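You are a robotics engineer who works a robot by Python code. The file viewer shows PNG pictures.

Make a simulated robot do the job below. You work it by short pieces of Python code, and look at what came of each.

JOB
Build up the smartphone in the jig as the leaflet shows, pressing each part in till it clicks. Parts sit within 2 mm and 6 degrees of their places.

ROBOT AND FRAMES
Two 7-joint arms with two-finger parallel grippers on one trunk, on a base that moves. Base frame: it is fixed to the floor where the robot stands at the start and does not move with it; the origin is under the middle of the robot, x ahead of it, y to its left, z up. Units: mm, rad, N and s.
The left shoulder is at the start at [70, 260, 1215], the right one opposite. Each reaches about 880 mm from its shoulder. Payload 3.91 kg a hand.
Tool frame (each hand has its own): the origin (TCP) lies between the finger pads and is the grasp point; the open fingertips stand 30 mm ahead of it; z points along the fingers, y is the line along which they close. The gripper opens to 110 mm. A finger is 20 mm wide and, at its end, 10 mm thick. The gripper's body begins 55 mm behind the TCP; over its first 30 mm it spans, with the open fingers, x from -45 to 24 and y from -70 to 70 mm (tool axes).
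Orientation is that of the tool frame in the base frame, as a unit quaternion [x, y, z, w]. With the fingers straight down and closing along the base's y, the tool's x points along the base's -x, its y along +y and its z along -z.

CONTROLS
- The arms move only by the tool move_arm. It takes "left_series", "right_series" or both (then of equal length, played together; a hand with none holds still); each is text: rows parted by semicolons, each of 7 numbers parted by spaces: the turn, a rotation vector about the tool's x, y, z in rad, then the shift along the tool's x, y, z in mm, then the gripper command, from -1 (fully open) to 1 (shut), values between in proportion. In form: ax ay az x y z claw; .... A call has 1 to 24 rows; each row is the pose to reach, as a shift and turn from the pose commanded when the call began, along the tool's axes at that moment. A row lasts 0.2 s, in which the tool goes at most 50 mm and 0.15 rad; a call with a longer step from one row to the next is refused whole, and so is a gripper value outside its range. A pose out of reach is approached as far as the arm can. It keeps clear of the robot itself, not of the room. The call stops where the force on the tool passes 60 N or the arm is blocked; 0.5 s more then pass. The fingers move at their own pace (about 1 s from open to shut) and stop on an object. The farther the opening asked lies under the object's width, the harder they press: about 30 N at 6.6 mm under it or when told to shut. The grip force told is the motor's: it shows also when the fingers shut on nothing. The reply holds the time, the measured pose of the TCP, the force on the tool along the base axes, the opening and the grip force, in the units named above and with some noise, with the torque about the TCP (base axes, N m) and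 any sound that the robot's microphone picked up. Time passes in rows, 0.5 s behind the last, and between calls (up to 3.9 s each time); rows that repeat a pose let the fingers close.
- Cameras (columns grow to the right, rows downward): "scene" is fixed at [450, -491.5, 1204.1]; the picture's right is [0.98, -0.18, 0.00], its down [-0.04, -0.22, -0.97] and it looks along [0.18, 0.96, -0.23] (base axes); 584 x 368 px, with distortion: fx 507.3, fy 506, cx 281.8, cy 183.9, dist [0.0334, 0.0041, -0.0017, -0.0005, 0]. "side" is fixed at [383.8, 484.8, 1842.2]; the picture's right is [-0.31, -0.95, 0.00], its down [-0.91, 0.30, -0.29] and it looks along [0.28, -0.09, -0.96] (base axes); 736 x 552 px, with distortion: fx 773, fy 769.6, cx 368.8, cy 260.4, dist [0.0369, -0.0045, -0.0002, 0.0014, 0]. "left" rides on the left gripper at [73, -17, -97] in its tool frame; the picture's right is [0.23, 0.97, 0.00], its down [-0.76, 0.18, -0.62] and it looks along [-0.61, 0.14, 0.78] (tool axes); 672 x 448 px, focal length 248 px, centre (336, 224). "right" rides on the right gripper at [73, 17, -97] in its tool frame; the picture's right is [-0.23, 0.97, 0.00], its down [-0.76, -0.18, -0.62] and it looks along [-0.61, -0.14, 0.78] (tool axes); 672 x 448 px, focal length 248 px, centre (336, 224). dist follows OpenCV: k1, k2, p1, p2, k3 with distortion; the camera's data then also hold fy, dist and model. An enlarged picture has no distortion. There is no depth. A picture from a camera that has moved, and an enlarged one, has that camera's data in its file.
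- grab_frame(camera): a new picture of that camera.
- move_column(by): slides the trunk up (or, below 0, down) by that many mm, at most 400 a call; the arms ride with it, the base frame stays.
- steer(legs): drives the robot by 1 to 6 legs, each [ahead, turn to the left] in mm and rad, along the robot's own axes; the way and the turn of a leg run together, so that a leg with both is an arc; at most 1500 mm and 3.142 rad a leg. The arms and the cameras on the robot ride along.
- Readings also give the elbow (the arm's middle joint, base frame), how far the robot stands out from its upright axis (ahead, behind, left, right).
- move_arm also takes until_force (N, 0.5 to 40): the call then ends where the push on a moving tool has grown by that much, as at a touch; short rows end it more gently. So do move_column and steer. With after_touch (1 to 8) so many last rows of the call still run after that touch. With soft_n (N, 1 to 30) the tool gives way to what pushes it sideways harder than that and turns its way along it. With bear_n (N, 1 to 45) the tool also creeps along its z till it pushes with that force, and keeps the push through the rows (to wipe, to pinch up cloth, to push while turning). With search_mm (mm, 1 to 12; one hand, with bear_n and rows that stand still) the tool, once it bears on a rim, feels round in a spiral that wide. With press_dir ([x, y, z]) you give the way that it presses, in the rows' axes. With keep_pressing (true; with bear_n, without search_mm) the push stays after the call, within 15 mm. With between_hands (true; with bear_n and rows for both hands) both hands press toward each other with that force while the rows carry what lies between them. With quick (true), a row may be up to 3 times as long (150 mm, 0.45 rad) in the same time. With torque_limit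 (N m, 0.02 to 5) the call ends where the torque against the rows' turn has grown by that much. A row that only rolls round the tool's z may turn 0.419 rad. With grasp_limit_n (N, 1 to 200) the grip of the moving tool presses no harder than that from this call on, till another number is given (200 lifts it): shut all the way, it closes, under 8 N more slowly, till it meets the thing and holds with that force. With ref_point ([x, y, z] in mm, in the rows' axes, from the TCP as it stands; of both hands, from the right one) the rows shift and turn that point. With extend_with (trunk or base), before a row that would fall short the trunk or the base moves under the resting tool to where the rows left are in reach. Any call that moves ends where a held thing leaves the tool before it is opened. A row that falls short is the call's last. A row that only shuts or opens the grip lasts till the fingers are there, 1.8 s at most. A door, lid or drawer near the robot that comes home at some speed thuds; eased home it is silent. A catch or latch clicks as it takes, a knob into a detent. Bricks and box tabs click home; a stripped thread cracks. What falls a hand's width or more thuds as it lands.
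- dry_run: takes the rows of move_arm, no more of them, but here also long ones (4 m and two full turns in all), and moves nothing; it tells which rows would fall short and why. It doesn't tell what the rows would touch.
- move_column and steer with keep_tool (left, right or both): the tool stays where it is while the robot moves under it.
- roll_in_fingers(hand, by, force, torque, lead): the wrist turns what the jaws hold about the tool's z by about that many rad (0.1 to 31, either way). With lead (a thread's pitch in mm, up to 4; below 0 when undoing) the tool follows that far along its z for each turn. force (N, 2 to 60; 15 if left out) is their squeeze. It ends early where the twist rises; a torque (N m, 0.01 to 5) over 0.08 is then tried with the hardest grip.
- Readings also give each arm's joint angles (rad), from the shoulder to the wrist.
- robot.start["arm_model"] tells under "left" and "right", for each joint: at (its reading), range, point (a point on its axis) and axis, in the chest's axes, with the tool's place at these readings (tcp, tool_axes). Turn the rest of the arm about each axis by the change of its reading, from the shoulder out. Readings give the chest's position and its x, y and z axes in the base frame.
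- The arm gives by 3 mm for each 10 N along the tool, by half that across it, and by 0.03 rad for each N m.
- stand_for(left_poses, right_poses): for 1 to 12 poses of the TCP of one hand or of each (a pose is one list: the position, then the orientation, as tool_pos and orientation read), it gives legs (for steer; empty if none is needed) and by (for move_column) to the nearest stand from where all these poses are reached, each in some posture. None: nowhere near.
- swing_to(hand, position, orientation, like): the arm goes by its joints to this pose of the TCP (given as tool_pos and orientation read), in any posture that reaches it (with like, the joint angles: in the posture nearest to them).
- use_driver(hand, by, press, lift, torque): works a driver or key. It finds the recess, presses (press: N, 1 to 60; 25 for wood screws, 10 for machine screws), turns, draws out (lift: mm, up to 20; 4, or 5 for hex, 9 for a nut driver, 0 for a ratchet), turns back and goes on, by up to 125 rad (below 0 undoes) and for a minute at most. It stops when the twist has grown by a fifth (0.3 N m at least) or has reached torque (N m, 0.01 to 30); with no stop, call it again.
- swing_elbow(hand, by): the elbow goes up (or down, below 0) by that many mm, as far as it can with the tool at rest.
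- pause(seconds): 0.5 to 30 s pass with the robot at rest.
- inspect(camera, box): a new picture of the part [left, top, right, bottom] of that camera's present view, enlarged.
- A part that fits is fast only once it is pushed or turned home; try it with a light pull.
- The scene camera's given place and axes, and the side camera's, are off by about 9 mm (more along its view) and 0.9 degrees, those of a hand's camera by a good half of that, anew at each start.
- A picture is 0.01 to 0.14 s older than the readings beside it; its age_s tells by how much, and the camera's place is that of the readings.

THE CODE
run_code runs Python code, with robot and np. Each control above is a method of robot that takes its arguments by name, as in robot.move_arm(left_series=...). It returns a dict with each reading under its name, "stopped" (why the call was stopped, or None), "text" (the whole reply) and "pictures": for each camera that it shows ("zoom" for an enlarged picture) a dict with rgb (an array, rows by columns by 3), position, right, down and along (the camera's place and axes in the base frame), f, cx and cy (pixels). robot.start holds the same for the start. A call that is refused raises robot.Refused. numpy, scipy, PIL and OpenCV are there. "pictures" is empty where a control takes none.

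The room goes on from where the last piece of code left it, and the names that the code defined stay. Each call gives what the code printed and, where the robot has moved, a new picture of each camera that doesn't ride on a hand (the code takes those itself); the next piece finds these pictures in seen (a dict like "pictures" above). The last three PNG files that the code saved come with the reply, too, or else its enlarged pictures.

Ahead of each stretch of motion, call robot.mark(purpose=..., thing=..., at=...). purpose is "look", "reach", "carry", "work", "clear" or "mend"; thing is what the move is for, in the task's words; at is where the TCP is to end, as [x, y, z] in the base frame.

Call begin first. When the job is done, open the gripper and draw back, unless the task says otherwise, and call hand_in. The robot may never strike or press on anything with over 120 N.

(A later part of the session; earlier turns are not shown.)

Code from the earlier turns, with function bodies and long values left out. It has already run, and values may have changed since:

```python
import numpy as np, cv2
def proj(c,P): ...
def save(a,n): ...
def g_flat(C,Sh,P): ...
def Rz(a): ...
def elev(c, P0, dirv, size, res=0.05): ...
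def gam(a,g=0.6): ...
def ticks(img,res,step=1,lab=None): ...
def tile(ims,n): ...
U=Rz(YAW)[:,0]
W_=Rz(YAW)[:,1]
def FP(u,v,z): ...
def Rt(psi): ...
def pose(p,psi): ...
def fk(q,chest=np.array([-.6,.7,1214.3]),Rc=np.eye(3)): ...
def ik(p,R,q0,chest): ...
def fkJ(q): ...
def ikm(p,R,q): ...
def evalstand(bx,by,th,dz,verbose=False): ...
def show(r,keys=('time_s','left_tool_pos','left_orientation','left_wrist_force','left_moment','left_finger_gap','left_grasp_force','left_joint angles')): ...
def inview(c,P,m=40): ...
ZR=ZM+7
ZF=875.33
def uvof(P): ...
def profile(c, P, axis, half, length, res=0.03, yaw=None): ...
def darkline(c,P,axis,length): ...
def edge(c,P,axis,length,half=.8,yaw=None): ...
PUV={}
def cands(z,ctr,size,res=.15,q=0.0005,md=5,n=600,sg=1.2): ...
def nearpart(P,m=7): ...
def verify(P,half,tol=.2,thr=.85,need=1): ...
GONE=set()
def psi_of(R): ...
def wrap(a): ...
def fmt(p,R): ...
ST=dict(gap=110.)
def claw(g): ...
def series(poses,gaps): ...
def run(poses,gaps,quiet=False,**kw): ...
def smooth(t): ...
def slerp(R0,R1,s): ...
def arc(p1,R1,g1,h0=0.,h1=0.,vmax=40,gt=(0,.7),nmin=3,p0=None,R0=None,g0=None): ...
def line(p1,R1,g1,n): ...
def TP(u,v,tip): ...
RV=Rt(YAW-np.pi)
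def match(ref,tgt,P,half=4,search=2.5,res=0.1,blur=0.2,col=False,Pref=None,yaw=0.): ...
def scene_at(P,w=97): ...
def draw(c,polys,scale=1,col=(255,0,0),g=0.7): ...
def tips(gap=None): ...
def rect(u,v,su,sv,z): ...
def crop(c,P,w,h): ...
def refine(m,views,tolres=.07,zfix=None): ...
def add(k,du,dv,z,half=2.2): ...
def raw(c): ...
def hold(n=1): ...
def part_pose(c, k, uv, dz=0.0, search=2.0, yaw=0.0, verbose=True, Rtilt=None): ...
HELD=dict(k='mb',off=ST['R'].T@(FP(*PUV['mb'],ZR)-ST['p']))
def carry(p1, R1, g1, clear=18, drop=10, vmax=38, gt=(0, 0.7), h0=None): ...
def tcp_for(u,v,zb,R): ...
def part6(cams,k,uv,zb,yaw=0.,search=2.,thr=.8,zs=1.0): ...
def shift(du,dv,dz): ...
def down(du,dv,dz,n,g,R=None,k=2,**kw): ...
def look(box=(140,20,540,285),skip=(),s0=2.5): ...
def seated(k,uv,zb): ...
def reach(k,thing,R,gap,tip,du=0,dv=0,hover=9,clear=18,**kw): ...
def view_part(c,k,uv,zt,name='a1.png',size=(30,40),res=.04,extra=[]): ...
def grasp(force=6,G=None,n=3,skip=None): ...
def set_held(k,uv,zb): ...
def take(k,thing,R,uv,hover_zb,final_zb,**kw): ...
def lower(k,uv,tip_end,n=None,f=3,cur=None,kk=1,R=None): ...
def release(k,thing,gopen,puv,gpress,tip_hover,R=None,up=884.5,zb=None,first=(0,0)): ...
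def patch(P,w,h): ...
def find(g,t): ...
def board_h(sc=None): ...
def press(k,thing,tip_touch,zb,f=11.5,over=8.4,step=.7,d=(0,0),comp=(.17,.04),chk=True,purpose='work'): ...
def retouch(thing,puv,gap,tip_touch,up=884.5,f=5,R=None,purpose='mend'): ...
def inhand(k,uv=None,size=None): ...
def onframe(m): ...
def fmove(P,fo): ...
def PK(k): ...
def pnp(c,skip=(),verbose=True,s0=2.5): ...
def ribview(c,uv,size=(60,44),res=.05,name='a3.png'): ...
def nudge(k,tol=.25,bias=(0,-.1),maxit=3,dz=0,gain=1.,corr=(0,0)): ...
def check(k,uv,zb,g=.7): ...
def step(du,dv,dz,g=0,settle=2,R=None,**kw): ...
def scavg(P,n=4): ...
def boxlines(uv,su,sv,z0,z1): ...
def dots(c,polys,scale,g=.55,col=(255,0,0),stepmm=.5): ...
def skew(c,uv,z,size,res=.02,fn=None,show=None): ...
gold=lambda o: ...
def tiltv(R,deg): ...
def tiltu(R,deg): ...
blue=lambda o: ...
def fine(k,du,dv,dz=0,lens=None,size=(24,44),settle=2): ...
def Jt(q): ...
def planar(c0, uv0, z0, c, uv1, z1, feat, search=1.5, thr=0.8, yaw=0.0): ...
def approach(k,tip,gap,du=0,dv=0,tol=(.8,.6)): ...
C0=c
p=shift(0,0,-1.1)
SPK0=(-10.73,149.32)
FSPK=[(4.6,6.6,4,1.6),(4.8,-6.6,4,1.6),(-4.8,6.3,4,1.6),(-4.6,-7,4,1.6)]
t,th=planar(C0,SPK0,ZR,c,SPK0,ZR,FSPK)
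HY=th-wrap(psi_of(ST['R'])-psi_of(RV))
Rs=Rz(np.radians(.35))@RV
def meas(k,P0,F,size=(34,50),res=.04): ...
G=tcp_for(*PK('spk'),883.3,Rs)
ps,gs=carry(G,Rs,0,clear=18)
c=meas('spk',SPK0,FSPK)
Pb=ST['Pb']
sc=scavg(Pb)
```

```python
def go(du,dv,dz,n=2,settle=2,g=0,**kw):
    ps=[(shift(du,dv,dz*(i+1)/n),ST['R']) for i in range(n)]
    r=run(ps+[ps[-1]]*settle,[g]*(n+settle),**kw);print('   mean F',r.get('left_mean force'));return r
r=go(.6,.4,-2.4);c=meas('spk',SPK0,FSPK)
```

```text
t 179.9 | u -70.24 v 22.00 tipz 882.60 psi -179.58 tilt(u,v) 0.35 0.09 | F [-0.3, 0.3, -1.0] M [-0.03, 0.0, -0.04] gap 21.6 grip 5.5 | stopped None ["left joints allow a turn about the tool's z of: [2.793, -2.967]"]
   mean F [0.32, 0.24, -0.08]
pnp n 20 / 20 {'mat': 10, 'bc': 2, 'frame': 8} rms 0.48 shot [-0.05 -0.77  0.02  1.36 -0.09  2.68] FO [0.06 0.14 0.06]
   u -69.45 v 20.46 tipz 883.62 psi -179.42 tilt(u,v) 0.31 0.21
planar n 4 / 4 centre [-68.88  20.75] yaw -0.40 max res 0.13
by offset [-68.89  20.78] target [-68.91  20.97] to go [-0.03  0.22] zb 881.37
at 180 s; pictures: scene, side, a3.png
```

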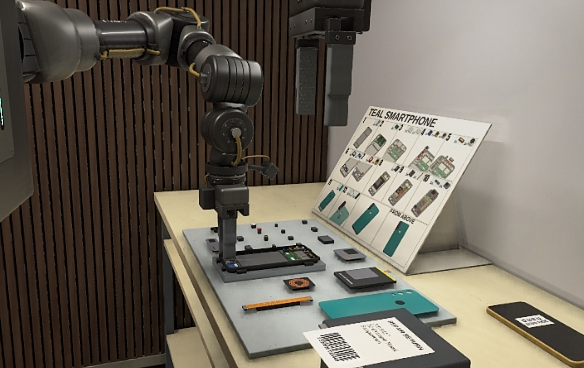

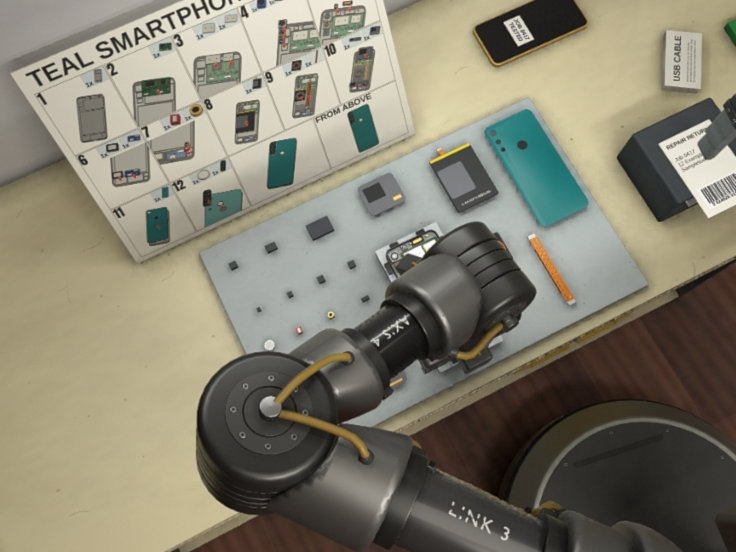

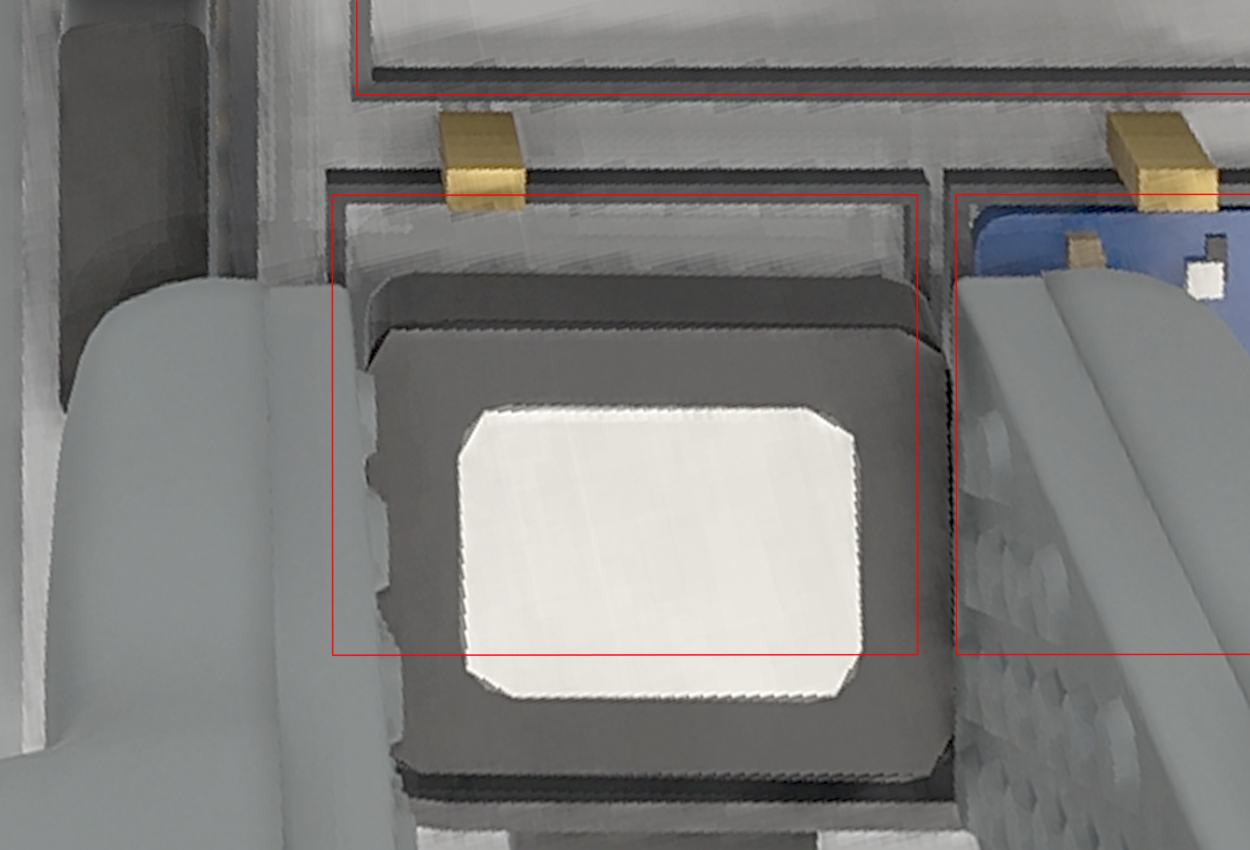

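```python
robot.mark(purpose='clear',thing='speaker',at=[float(x) for x in ST['p']+[0,0,1]])
r=run(hold(1),[25.5],grasp_limit_n=8)
c=check('spk',None,ZF+1.4)
t,th=planar(C0,SPK0,ZR,c,PK('spk'),ZF+1.4,FSPK);print('target',PK('spk'))
save(ribview(c,PK('spk'),(34,50),.04,None),'a3.png')
```

```text
t 180.5 | u -69.90 v 22.25 tipz 882.20 psi -179.46 tilt(u,v) 0.23 -0.02 | F [0.6, -0.2, 0.2] M [0.01, -0.03, -0.06] gap 25.3 grip 0.1 | stopped None ["left joints allow a turn about the tool's z of: [2.793, -2.967]"]
pnp n 20 / 20 {'mat': 10, 'bc': 2, 'frame': 8} rms 0.43 shot [-0.1  -0.79 -0.01  1.44 -0.    2.63] FO [0.08 0.14 0.05]
   u -69.04 v 20.75 tipz 883.19 psi -179.41 tilt(u,v) 0.30 0.19
planar n 4 / 4 centre [-68.51  20.86] yaw 0.37 max res 0.03
target [-68.89  20.98]
at 181 s; pictures: scene, side, a1.png, a2.png, a3.png
```

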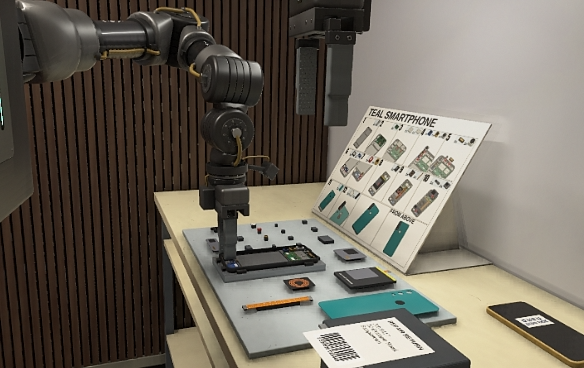

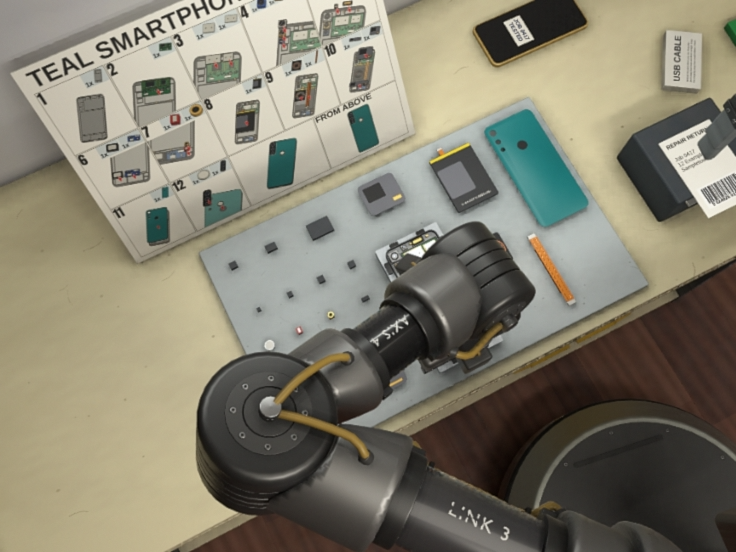

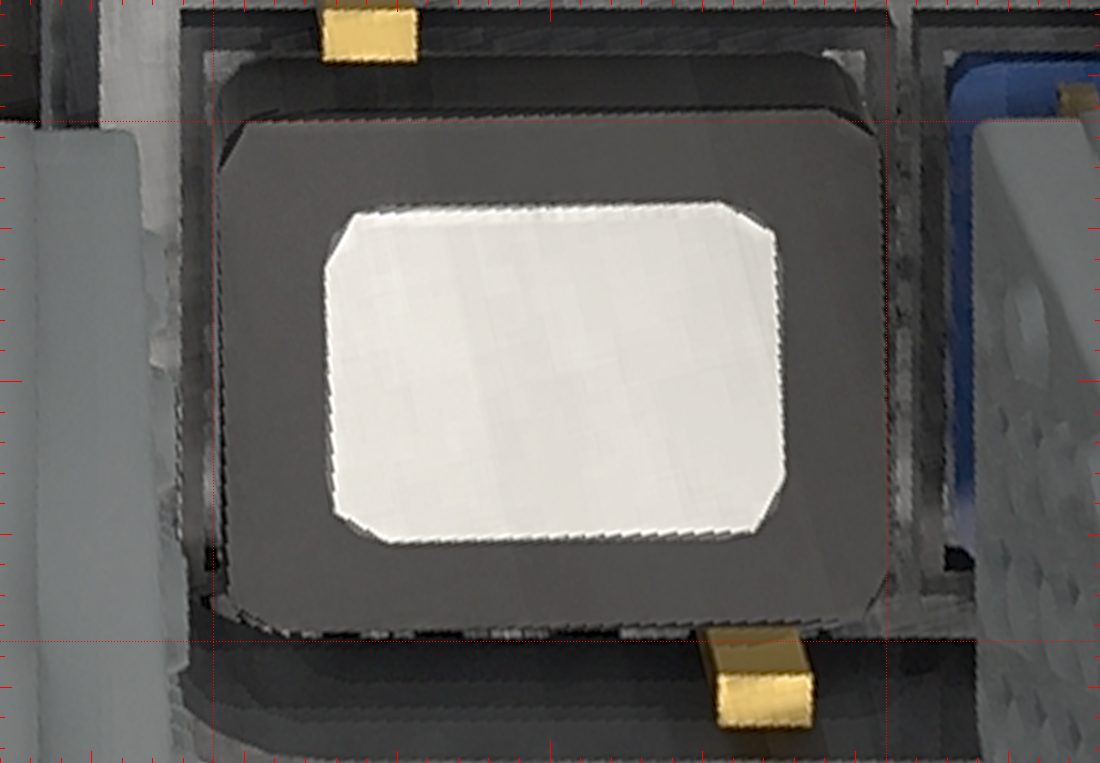

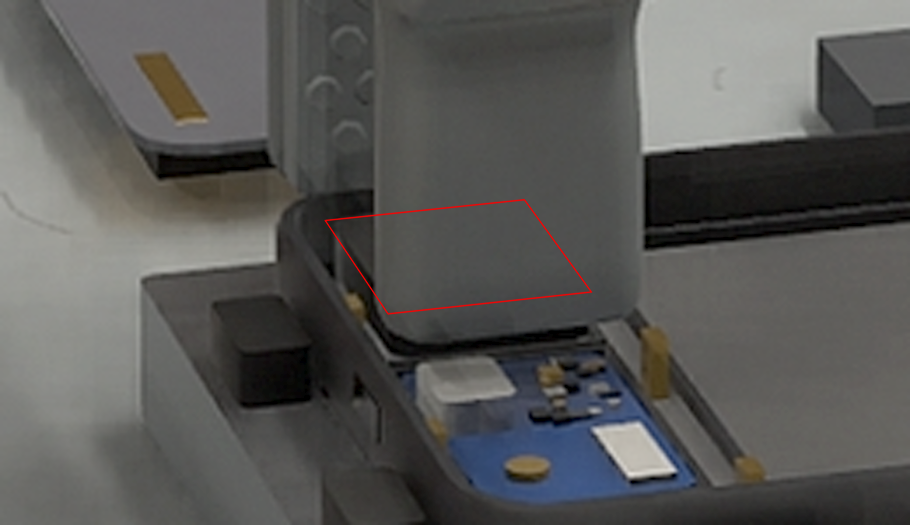

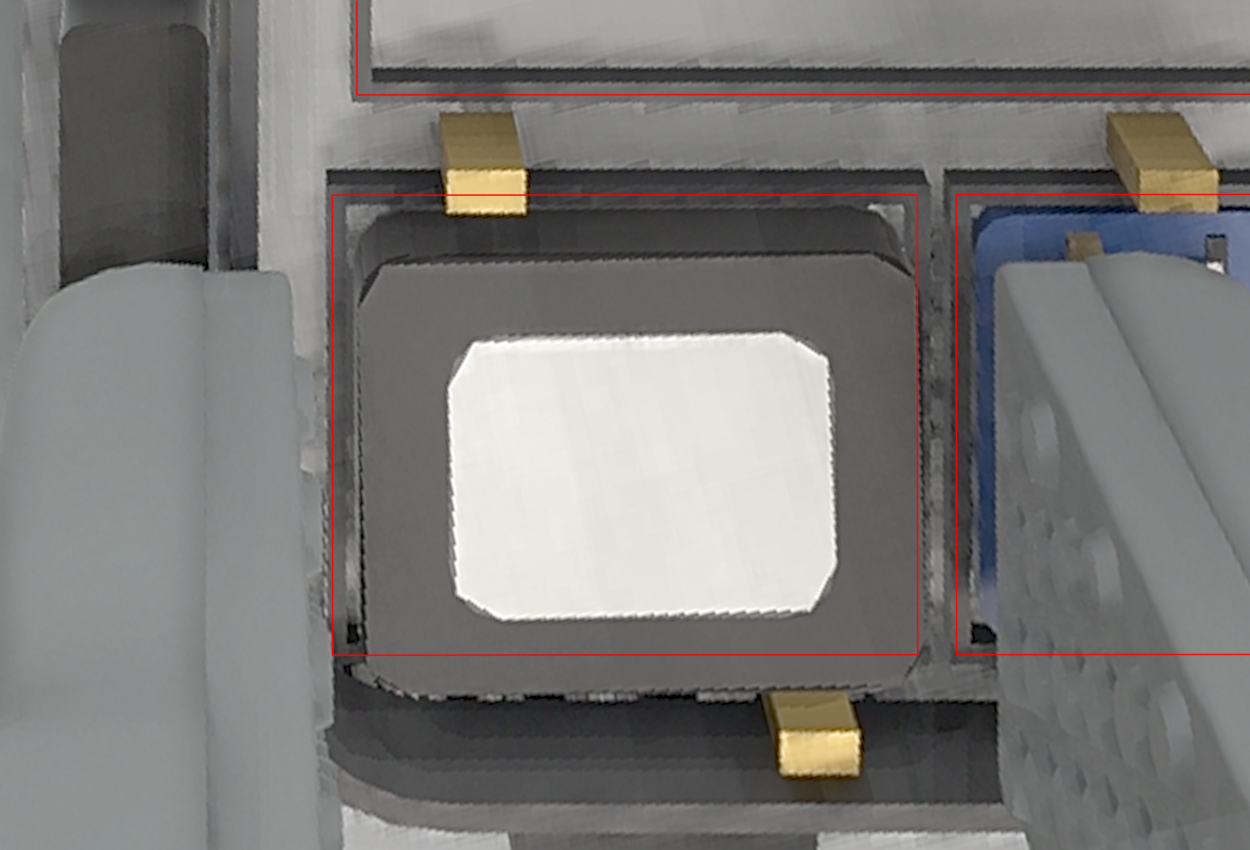

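```python
R0=ST['R'];G=TP(-68.5,32.2,884.2)
robot.mark(purpose='work',thing='speaker',at=[float(x) for x in TP(-68.8,32.2,880.8)])
p1=shift(0,.3,1.6)
ps,gs=arc(G,RV,14.5,1,1.5,vmax=6,nmin=3,p0=p1)
r=run([(p1,R0)]+ps+[ps[-1]],[25]+gs+[14.5],grasp_limit_n=200);c=look()
d=np.array([-68.5,32.2])-uvof(ST['p']);print(d);d=np.where(np.abs(d)>.6,d,0)
c=press('spk','speaker',882.15,ZF,f=11,over=8.4,d=d,comp=(-.06,.0))
```

```text
t 181.8 | u -68.44 v 33.26 tipz 882.70 psi -180.04 tilt(u,v) 0.12 0.11 | F [-0.2, -0.3, -0.8] M [0.03, 0.05, -0.04] gap 14.4 grip 0.0 | stopped None ["left joints allow a turn about the tool's z of: [2.793, -3.142]"]
pnp n 21 / 22 {'mat': 9, 'bc': 4, 'frame': 8} rms 0.59 shot [ 0.05 -0.09  0.74  0.32 -1.08  1.74] FO [0.07 0.22 0.04]
   u -68.71 v 32.77 tipz 884.28 psi -179.87 tilt(u,v) 0.26 0.10
[ 0.21 -0.57]
t 184.3 | u -69.48 v 33.73 tipz 879.30 psi -180.04 tilt(u,v) 0.12 0.11 | F [0.0, 0.5, 2.0] M [-0.03, 0.05, 0.01] gap 14.3 grip 0.1 | stopped stopped in row 10 (left hand): the force on the tool changed by as much as was asked; the commanded pose now lies on the row's line, as far along as the tool got ["left joints allow a turn about the tool's z of: [2.793, -3.142]", 'heard: snap', "stopped in row 10 (left hand): the force on the tool changed by as much as was asked; the commanded pose now lies on the row's line, as far along as the tool got"]
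HEARD ['heard: snap'] 13 rows
pnp n 20 / 21 {'mat': 9, 'bc': 3, 'frame': 8} rms 0.66 shot [-1.53  0.24  0.1   0.89  0.79  1.37] FO [0.02 0.15 0.09]
   u -68.32 v 32.83 tipz 880.78 psi -179.90 tilt(u,v) 0.28 0.11
at 184 s; pictures: scene, side, a1.png, a2.png
```

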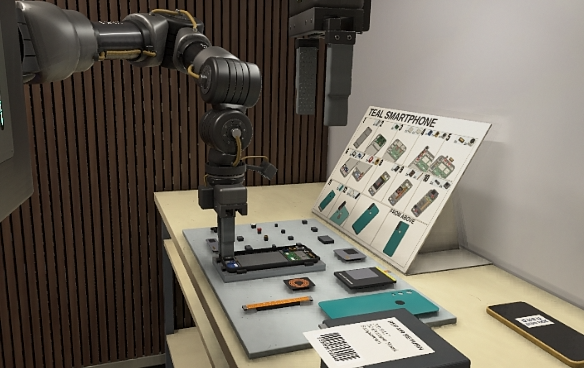

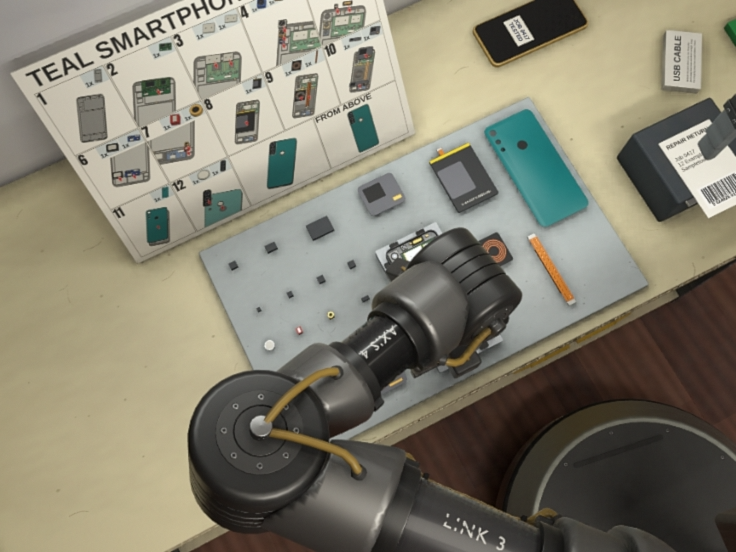

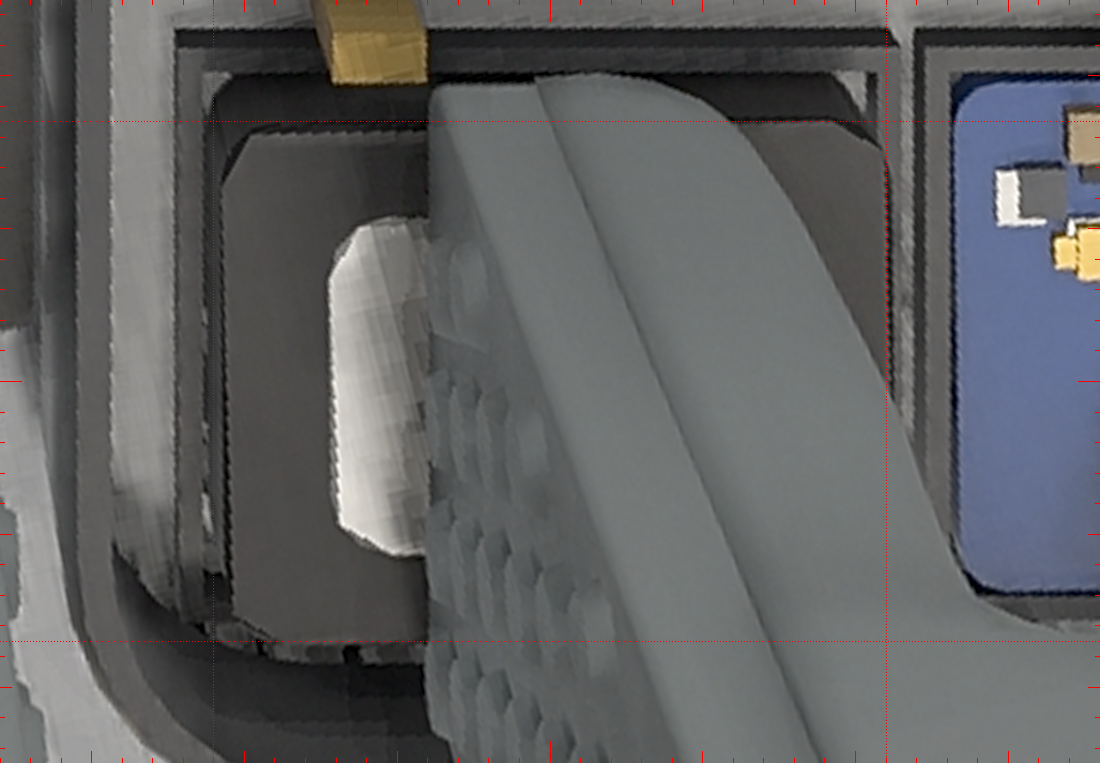

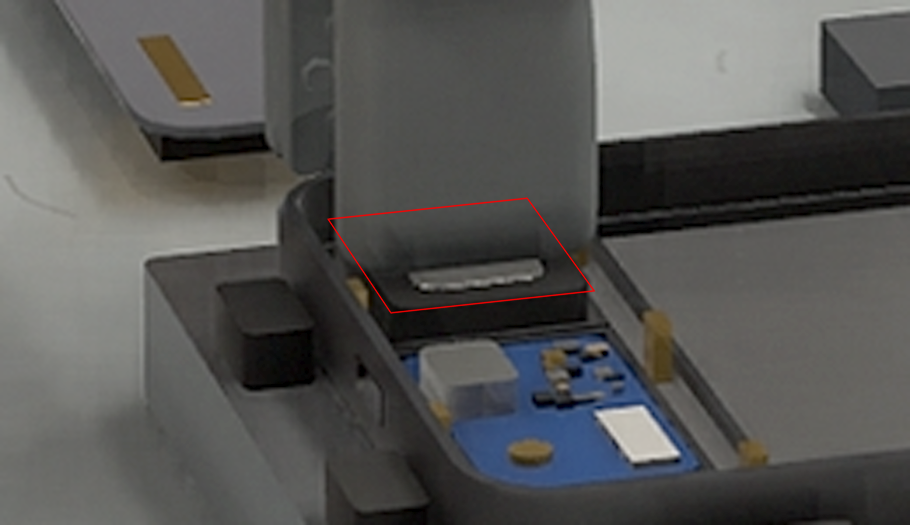

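```python
c=reach('motor','vibration motor',RV,14.5,ZR+2.8,du=-1,hover=7,clear=18)
c=approach('motor',ZR+2.6,14.5,du=-1);C0=c
save(view_part(c,'motor',PUV['motor'],ZR+3,None,(22,26),.025),'a1.png')
sc=scavg(FP(*PK('spk'),ZF+2));save(dots(crop(sc,FP(*PK('spk'),ZF+2),200,120),[rect(*PK('spk'),17,22,ZF+4.1)],5),'a2.png')
```

```text
t 186.7 | u 36.91 v 135.18 tipz 873.80 psi -180.04 tilt(u,v) -0.36 -0.20 | F [-0.5, 1.0, -0.3] M [0.02, 0.03, 0.0] gap 14.4 grip 0.0 | stopped None ["left joints allow a turn about the tool's z of: [2.269, -3.665]"]
pnp n 13 / 14 {'mat': 12, 'motor': 1} rms 0.57 shot [-0.28 -0.45 -0.74 -0.19 -0.82  1.35] FO [0.02 0.15 0.09]
   u 36.86 v 133.08 tipz 875.66 psi -179.95 tilt(u,v) -0.36 -0.17
   want u 38.02 v 134.47 tipz 870.22 psi -180.00 tilt(u,v) 0.00 0.00
t 187.8 | u 38.55 v 135.93 tipz 867.90 psi -180.04 tilt(u,v) -0.48 -0.19 | F [-0.2, -0.2, -1.0] M [0.03, 0.01, 0.02] gap 14.4 grip 0.2 | stopped None ["left joints allow a turn about the tool's z of: [2.269, -3.84]"]
pnp n 13 / 14 {'mat': 12, 'motor': 1} rms 0.76 shot [-0.07 -0.31 -0.58 -0.97 -0.75  1.5 ] FO [0.02 0.15 0.09]
   u 38.73 v 134.64 tipz 870.04 psi -179.95 tilt(u,v) -0.45 -0.23
   want [ 38.02 134.47] 870.02
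at 188 s; pictures: scene, side, a1.png, a2.png
```

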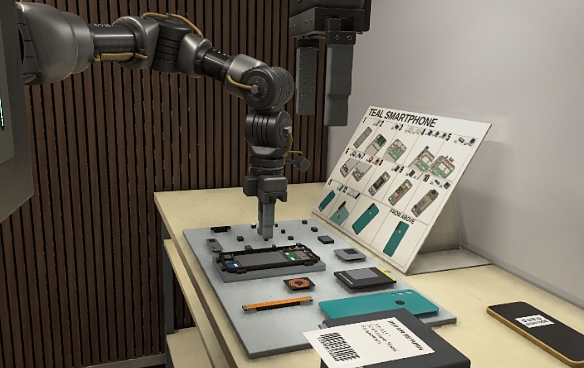

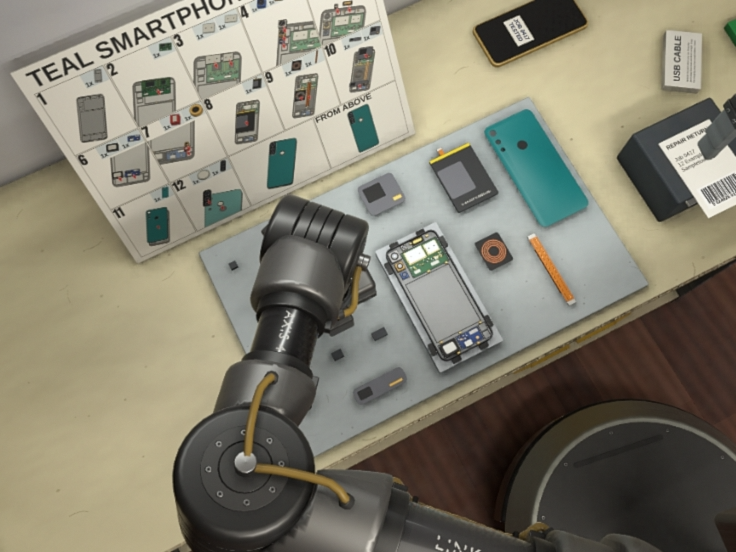

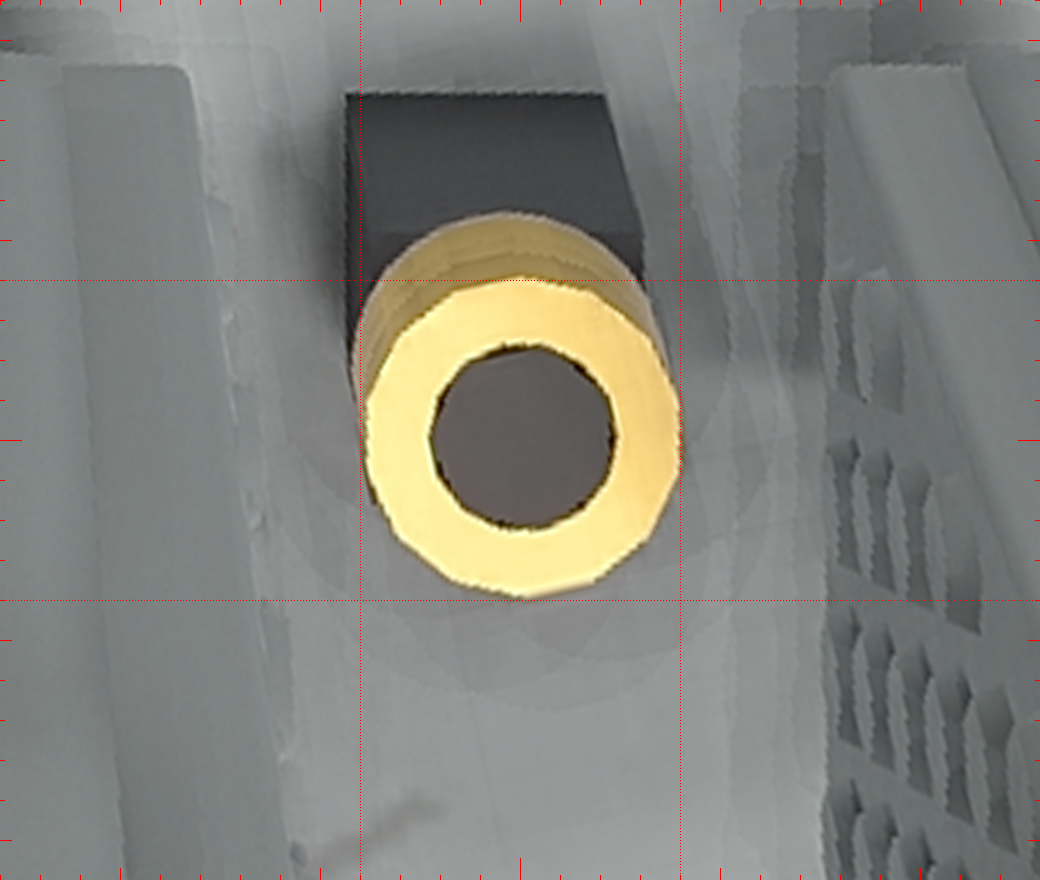

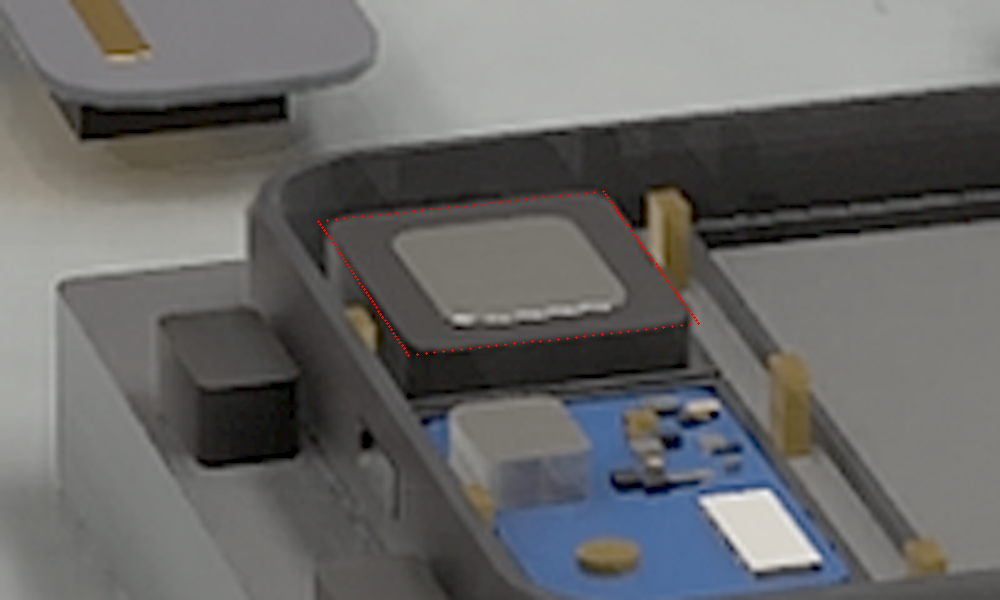

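```python
r=run(hold(1),[0],grasp_limit_n=7);GONE.add('motor');c=look()
MOT0=(39.07,134.39)
dark=lambda o:np.clip((150-o[...,0])/50,0,1)
def disc(c,uv,z,r_=3.1):
    m=lambda o:dark(o)*(np.hypot(*np.meshgrid(np.arange(o.shape[1])-(o.shape[1]-1)/2,np.arange(o.shape[0])-(o.shape[0]-1)/2))*.02<r_)
    return skew(c,uv,z,(7,7),fn=m)[0]
print(disc(C0,MOT0,ZR+3));t=disc(c,MOT0,ZR+3);t=disc(c,t,ZR+3)
set_held('motor',t,ZR)
save(view_part(c,'motor',MOT0,ZR+3,None,(22,26),.025),'a1.png')
```

```text
t 188.8 | u 38.80 v 135.59 tipz 868.20 psi -180.38 tilt(u,v) -0.48 -0.19 | F [-0.7, -0.3, 0.8] M [-0.01, 0.01, -0.03] gap 6.6 grip 21.9 | stopped None ["left joints allow a turn about the tool's z of: [2.269, -3.84]"]
pnp n 14 / 15 {'mat': 14} rms 0.62 shot [-0.12 -0.93 -0.78 -0.34 -0.84  2.52] FO [0.02 0.15 0.09]
   u 38.88 v 134.31 tipz 870.26 psi -180.39 tilt(u,v) -0.45 -0.21
centre [ 39.09 134.39] yaw by edges along u -0.33, by edges along v -0.25 area 16.9
[ 39.09 134.39]
centre [ 39.24 134.38] yaw by edges along u 8.86, by edges along v 8.81 area 21.9
centre [ 39.26 134.35] yaw by edges along u 8.83, by edges along v 8.61 area 21.8
held {'k': 'motor', 'off': array([ 0.63, -0.17, 32.83])}
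at 189 s; pictures: scene, side, a1.png
```

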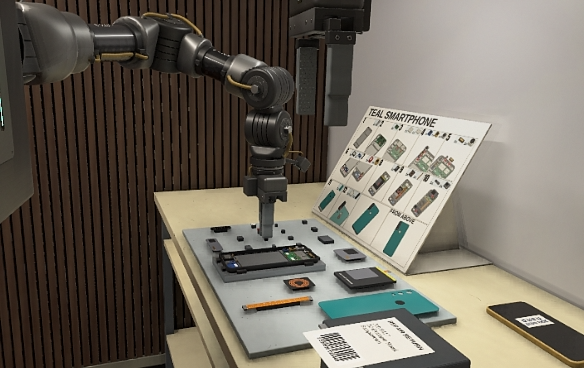

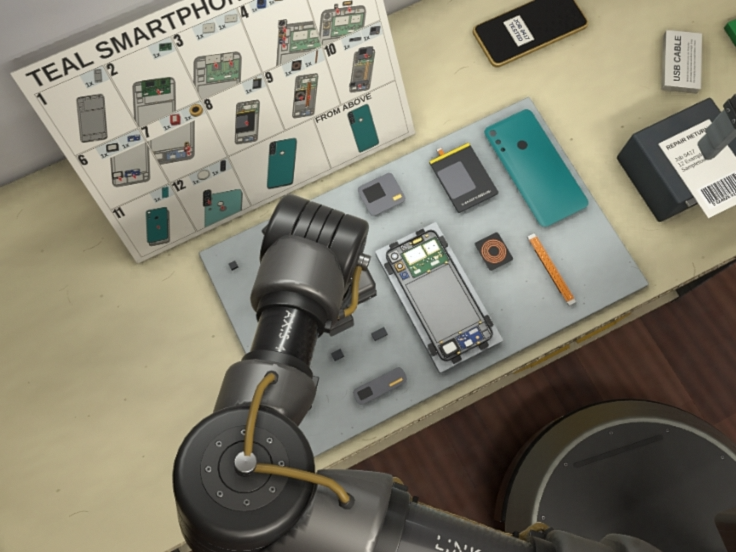

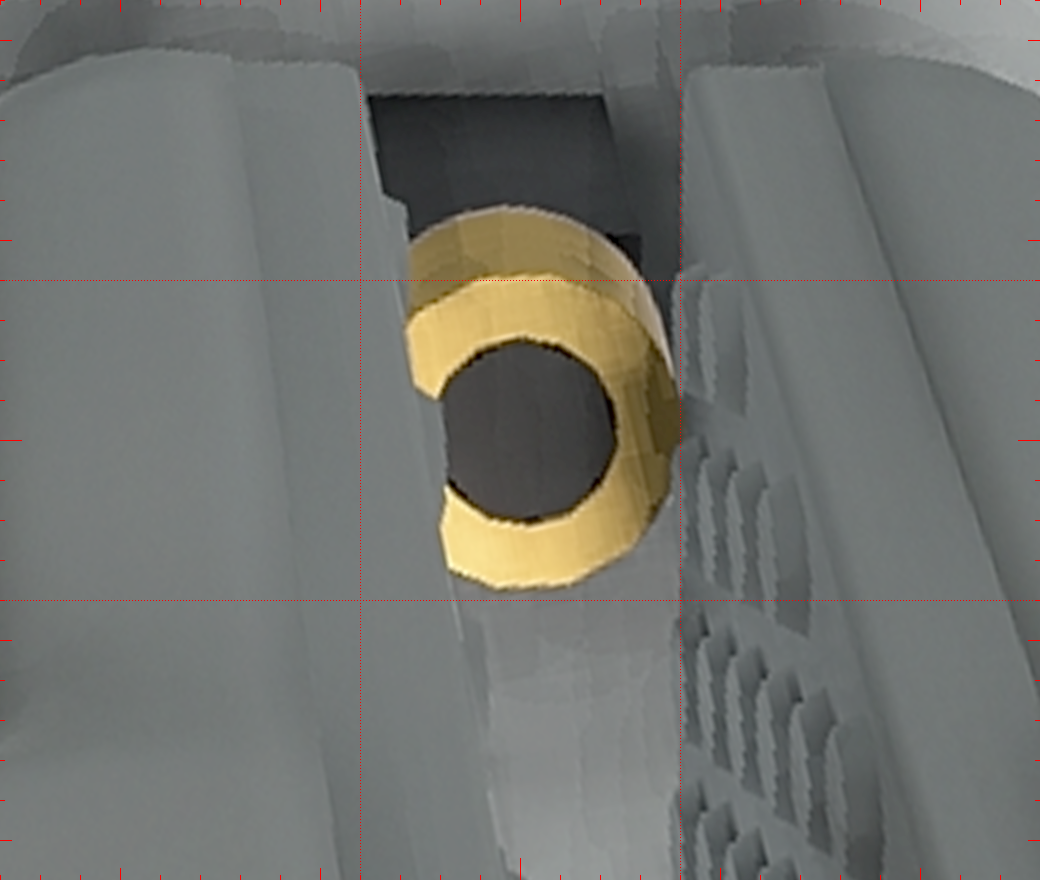

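```python
def polar(c,uv,z,r0,r1,res=.01):
    an=np.radians(np.arange(0,360,.5));rr=np.arange(r0,r1,res);A,Rr=np.meshgrid(an,rr)
    P=FP(*uv,z)+(Rr*np.cos(A))[...,None]*U+(Rr*np.sin(A))[...,None]*W_
    q=proj(c,P.reshape(-1,3)).astype(np.float32).reshape(A.shape+(2,));return cv2.remap(c['rgb'],q[...,0],q[...,1],cv2.INTER_CUBIC)
a=polar(C0,(39.09,134.39),ZR+3,2,4.4);b=polar(c,(39.24,134.36),ZR+3,2,4.4)
im=np.vstack([a,b]);im=cv2.resize(im,None,fx=2,fy=2,interpolation=cv2.INTER_CUBIC)
for d_ in range(0,360,10): cv2.line(im,(d_*4,470),(d_*4,490),(255,0,0),1)
save(im,'a1.png')
def prof(im,lo,hi):
    g_=np.clip((im[...,0].astype(float)-im[...,2]-20)/40,0,1);return cv2.GaussianBlur(g_[lo:hi].sum(0)[None]*.01,(0,0),2)[0]
from scipy.ndimage import gaussian_filter1d as gf
for nm,(lo,hi),sel in(('outer',(170,240),(145,250)),('inner',(0,70),(130,390))):
    pa,pb=[prof(x,lo,hi) for x in(a,b)];pa,pb=[x-gf(x,30,mode='wrap') for x in(pa,pb)]
    ii=np.arange(sel[0]*2,sel[1]*2)%720
    sc_=[(np.corrcoef(np.roll(pa,s)[ii],pb[ii])[0,1],s/2) for s in range(-80,81)]
    v_=np.array(sc_);pk=[tuple(np.round(v_[i],2)) for i in range(1,160) if v_[i,0]>max(v_[i-1,0],v_[i+1,0]) and v_[i,0]>.2];print(nm,pk)
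```

```text
outer [(np.float64(0.45), np.float64(-31.5)), (np.float64(0.3), np.float64(17.5))]
inner [(np.float64(0.35), np.float64(-36.5)), (np.float64(0.28), np.float64(-9.0)), (np.float64(0.4), np.float64(16.0))]
at 189 s; pictures: a1.png
```

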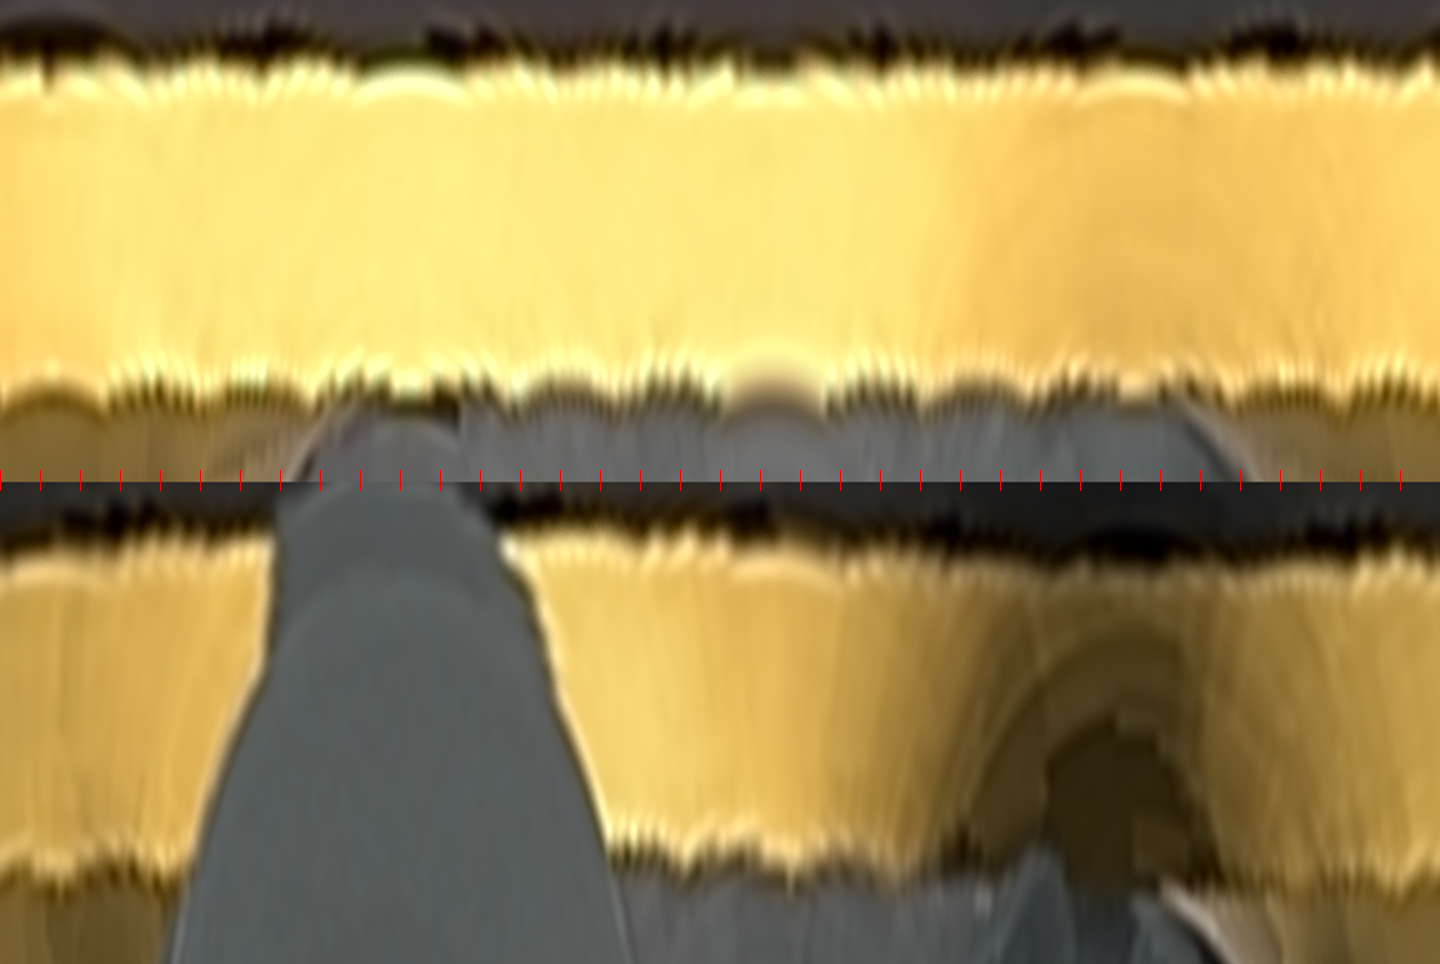

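```python
set_held('motor',(39.24,134.36),ZR);CM=c;MOT1=(39.24,134.36)
Rs=Rz(np.radians(8.8))@RV
G=tcp_for(*PK('motor'),882.7,Rs);robot.mark(purpose='carry',thing='vibration motor',at=[float(x) for x in tcp_for(*PK('motor'),880.3,Rs)])
ps,gs=carry(G,Rs,0,clear=18);r=run(ps,gs)
def meas2(k,size=(30,40),res=.03):
    c=inhand(k,PK(k));ST['e']=PK(k)-uvof(ST['Pb']);print('   to go',ST['e']);save(ribview(c,PK(k),size,res,None),'a3.png');return c
c=meas2('motor')
```

```text
held {'k': 'motor', 'off': array([ 0.62, -0.18, 32.83])}
t 191.6 | u -65.26 v -29.13 tipz 884.60 psi -171.15 tilt(u,v) 0.11 0.11 | F [0.2, 0.7, 0.0] M [-0.01, 0.02, 0.0] gap 6.6 grip 21.7 | stopped None ["left joints allow a turn about the tool's z of: [3.142, -2.793]"]
pnp n 18 / 18 {'mat': 10, 'coil': 4, 'frame': 4} rms 0.77 shot [ 0.12  1.01  0.04 -0.05 -0.97  1.54] FO [-0.02 -0.07  0.16]
   u -64.75 v -29.99 tipz 885.30 psi -171.14 tilt(u,v) 0.21 0.20
   part by offset [-64.05 -29.61] zb 882.46 target [-63.85 -29.9 ]
   res 0.025 centre px 439.5 319.5
   to go [ 0.19 -0.59]
at 192 s; pictures: scene, side, a1.png, a2.png, a3.png
```

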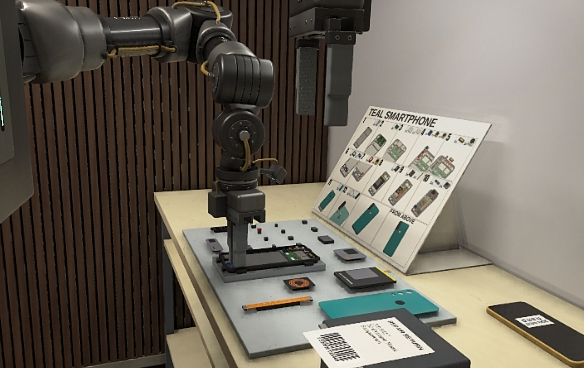

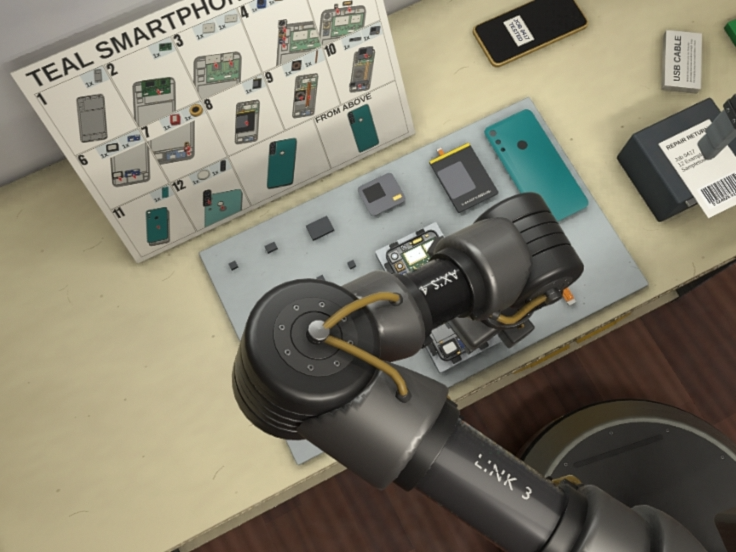

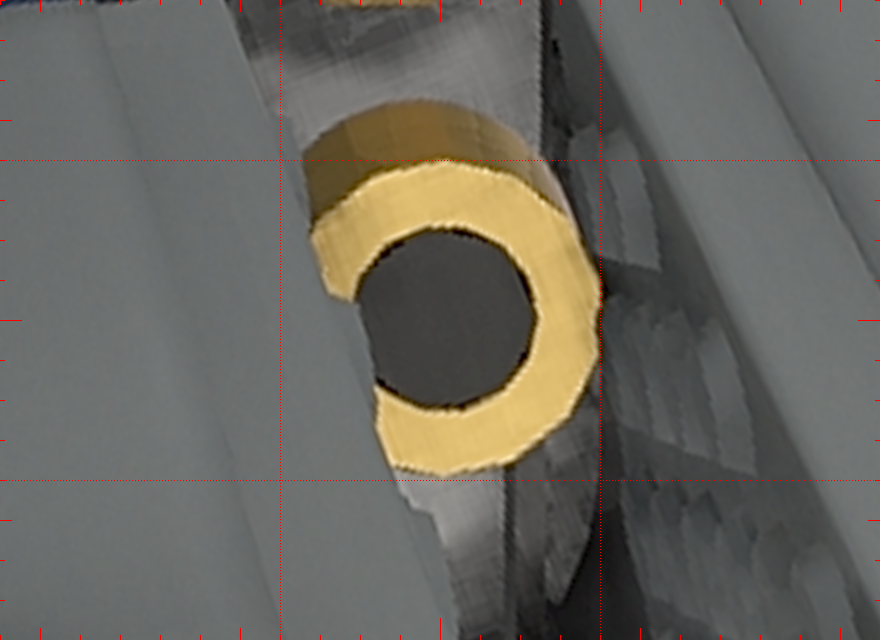

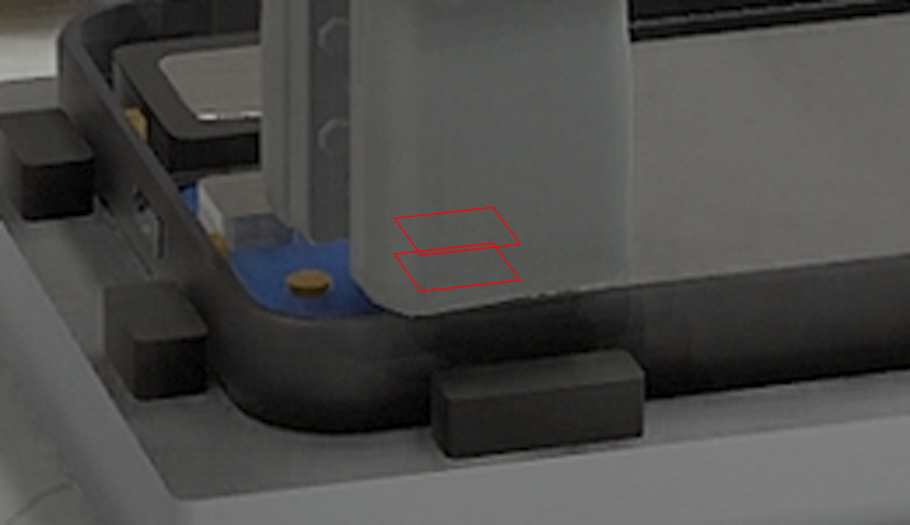

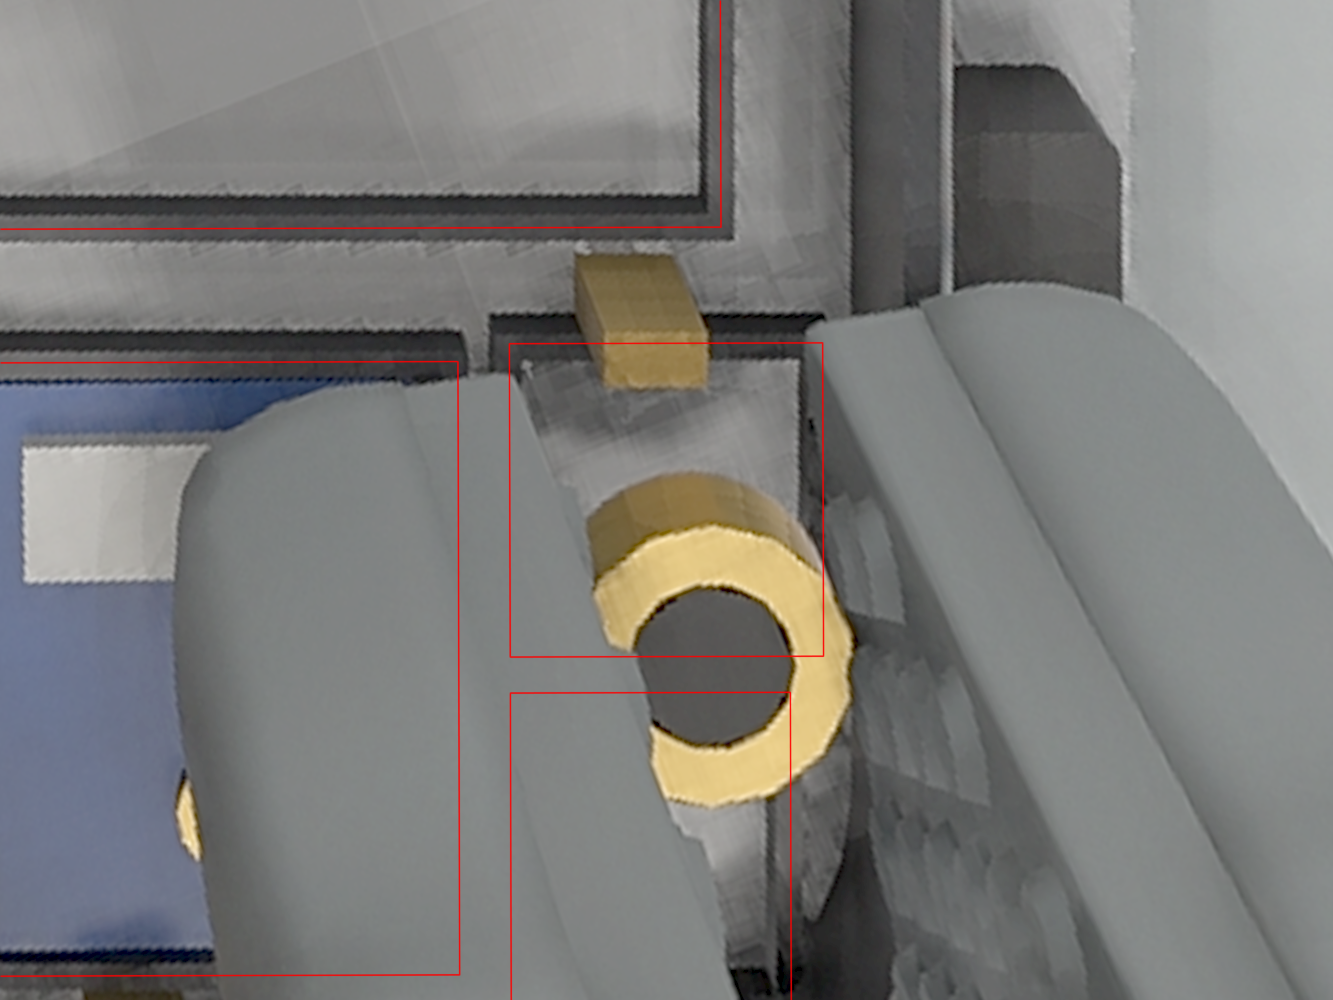

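```python
HELD['off']=HELD['off']+ST['R'].T@(.06*U-.11*W_)
r=go(0,-.35,-2.15);c=meas2('motor')
```

```text
t 192.4 | u -66.48 v -29.74 tipz 881.50 psi -171.15 tilt(u,v) 0.11 0.11 | F [0.1, 0.4, -0.1] M [-0.02, 0.01, -0.02] gap 6.6 grip 21.9 | stopped None ["left joints allow a turn about the tool's z of: [3.142, -2.793]"]
   mean F [-0.12, 0.04, -0.22]
pnp n 17 / 17 {'mat': 9, 'coil': 4, 'frame': 4} rms 0.55 shot [ 0.76  0.    0.89  0.01 -0.33  0.71] FO [-0.01 -0.16  0.16]
   u -64.64 v -30.23 tipz 883.16 psi -171.20 tilt(u,v) 0.11 0.25
   part by offset [-63.93 -29.93] zb 880.33 target [-63.86 -30.2 ]
   res 0.025 centre px 439.5 319.5
   to go [ 0.09 -0.36]
at 192 s; pictures: scene, side, a1.png, a2.png, a3.png
```

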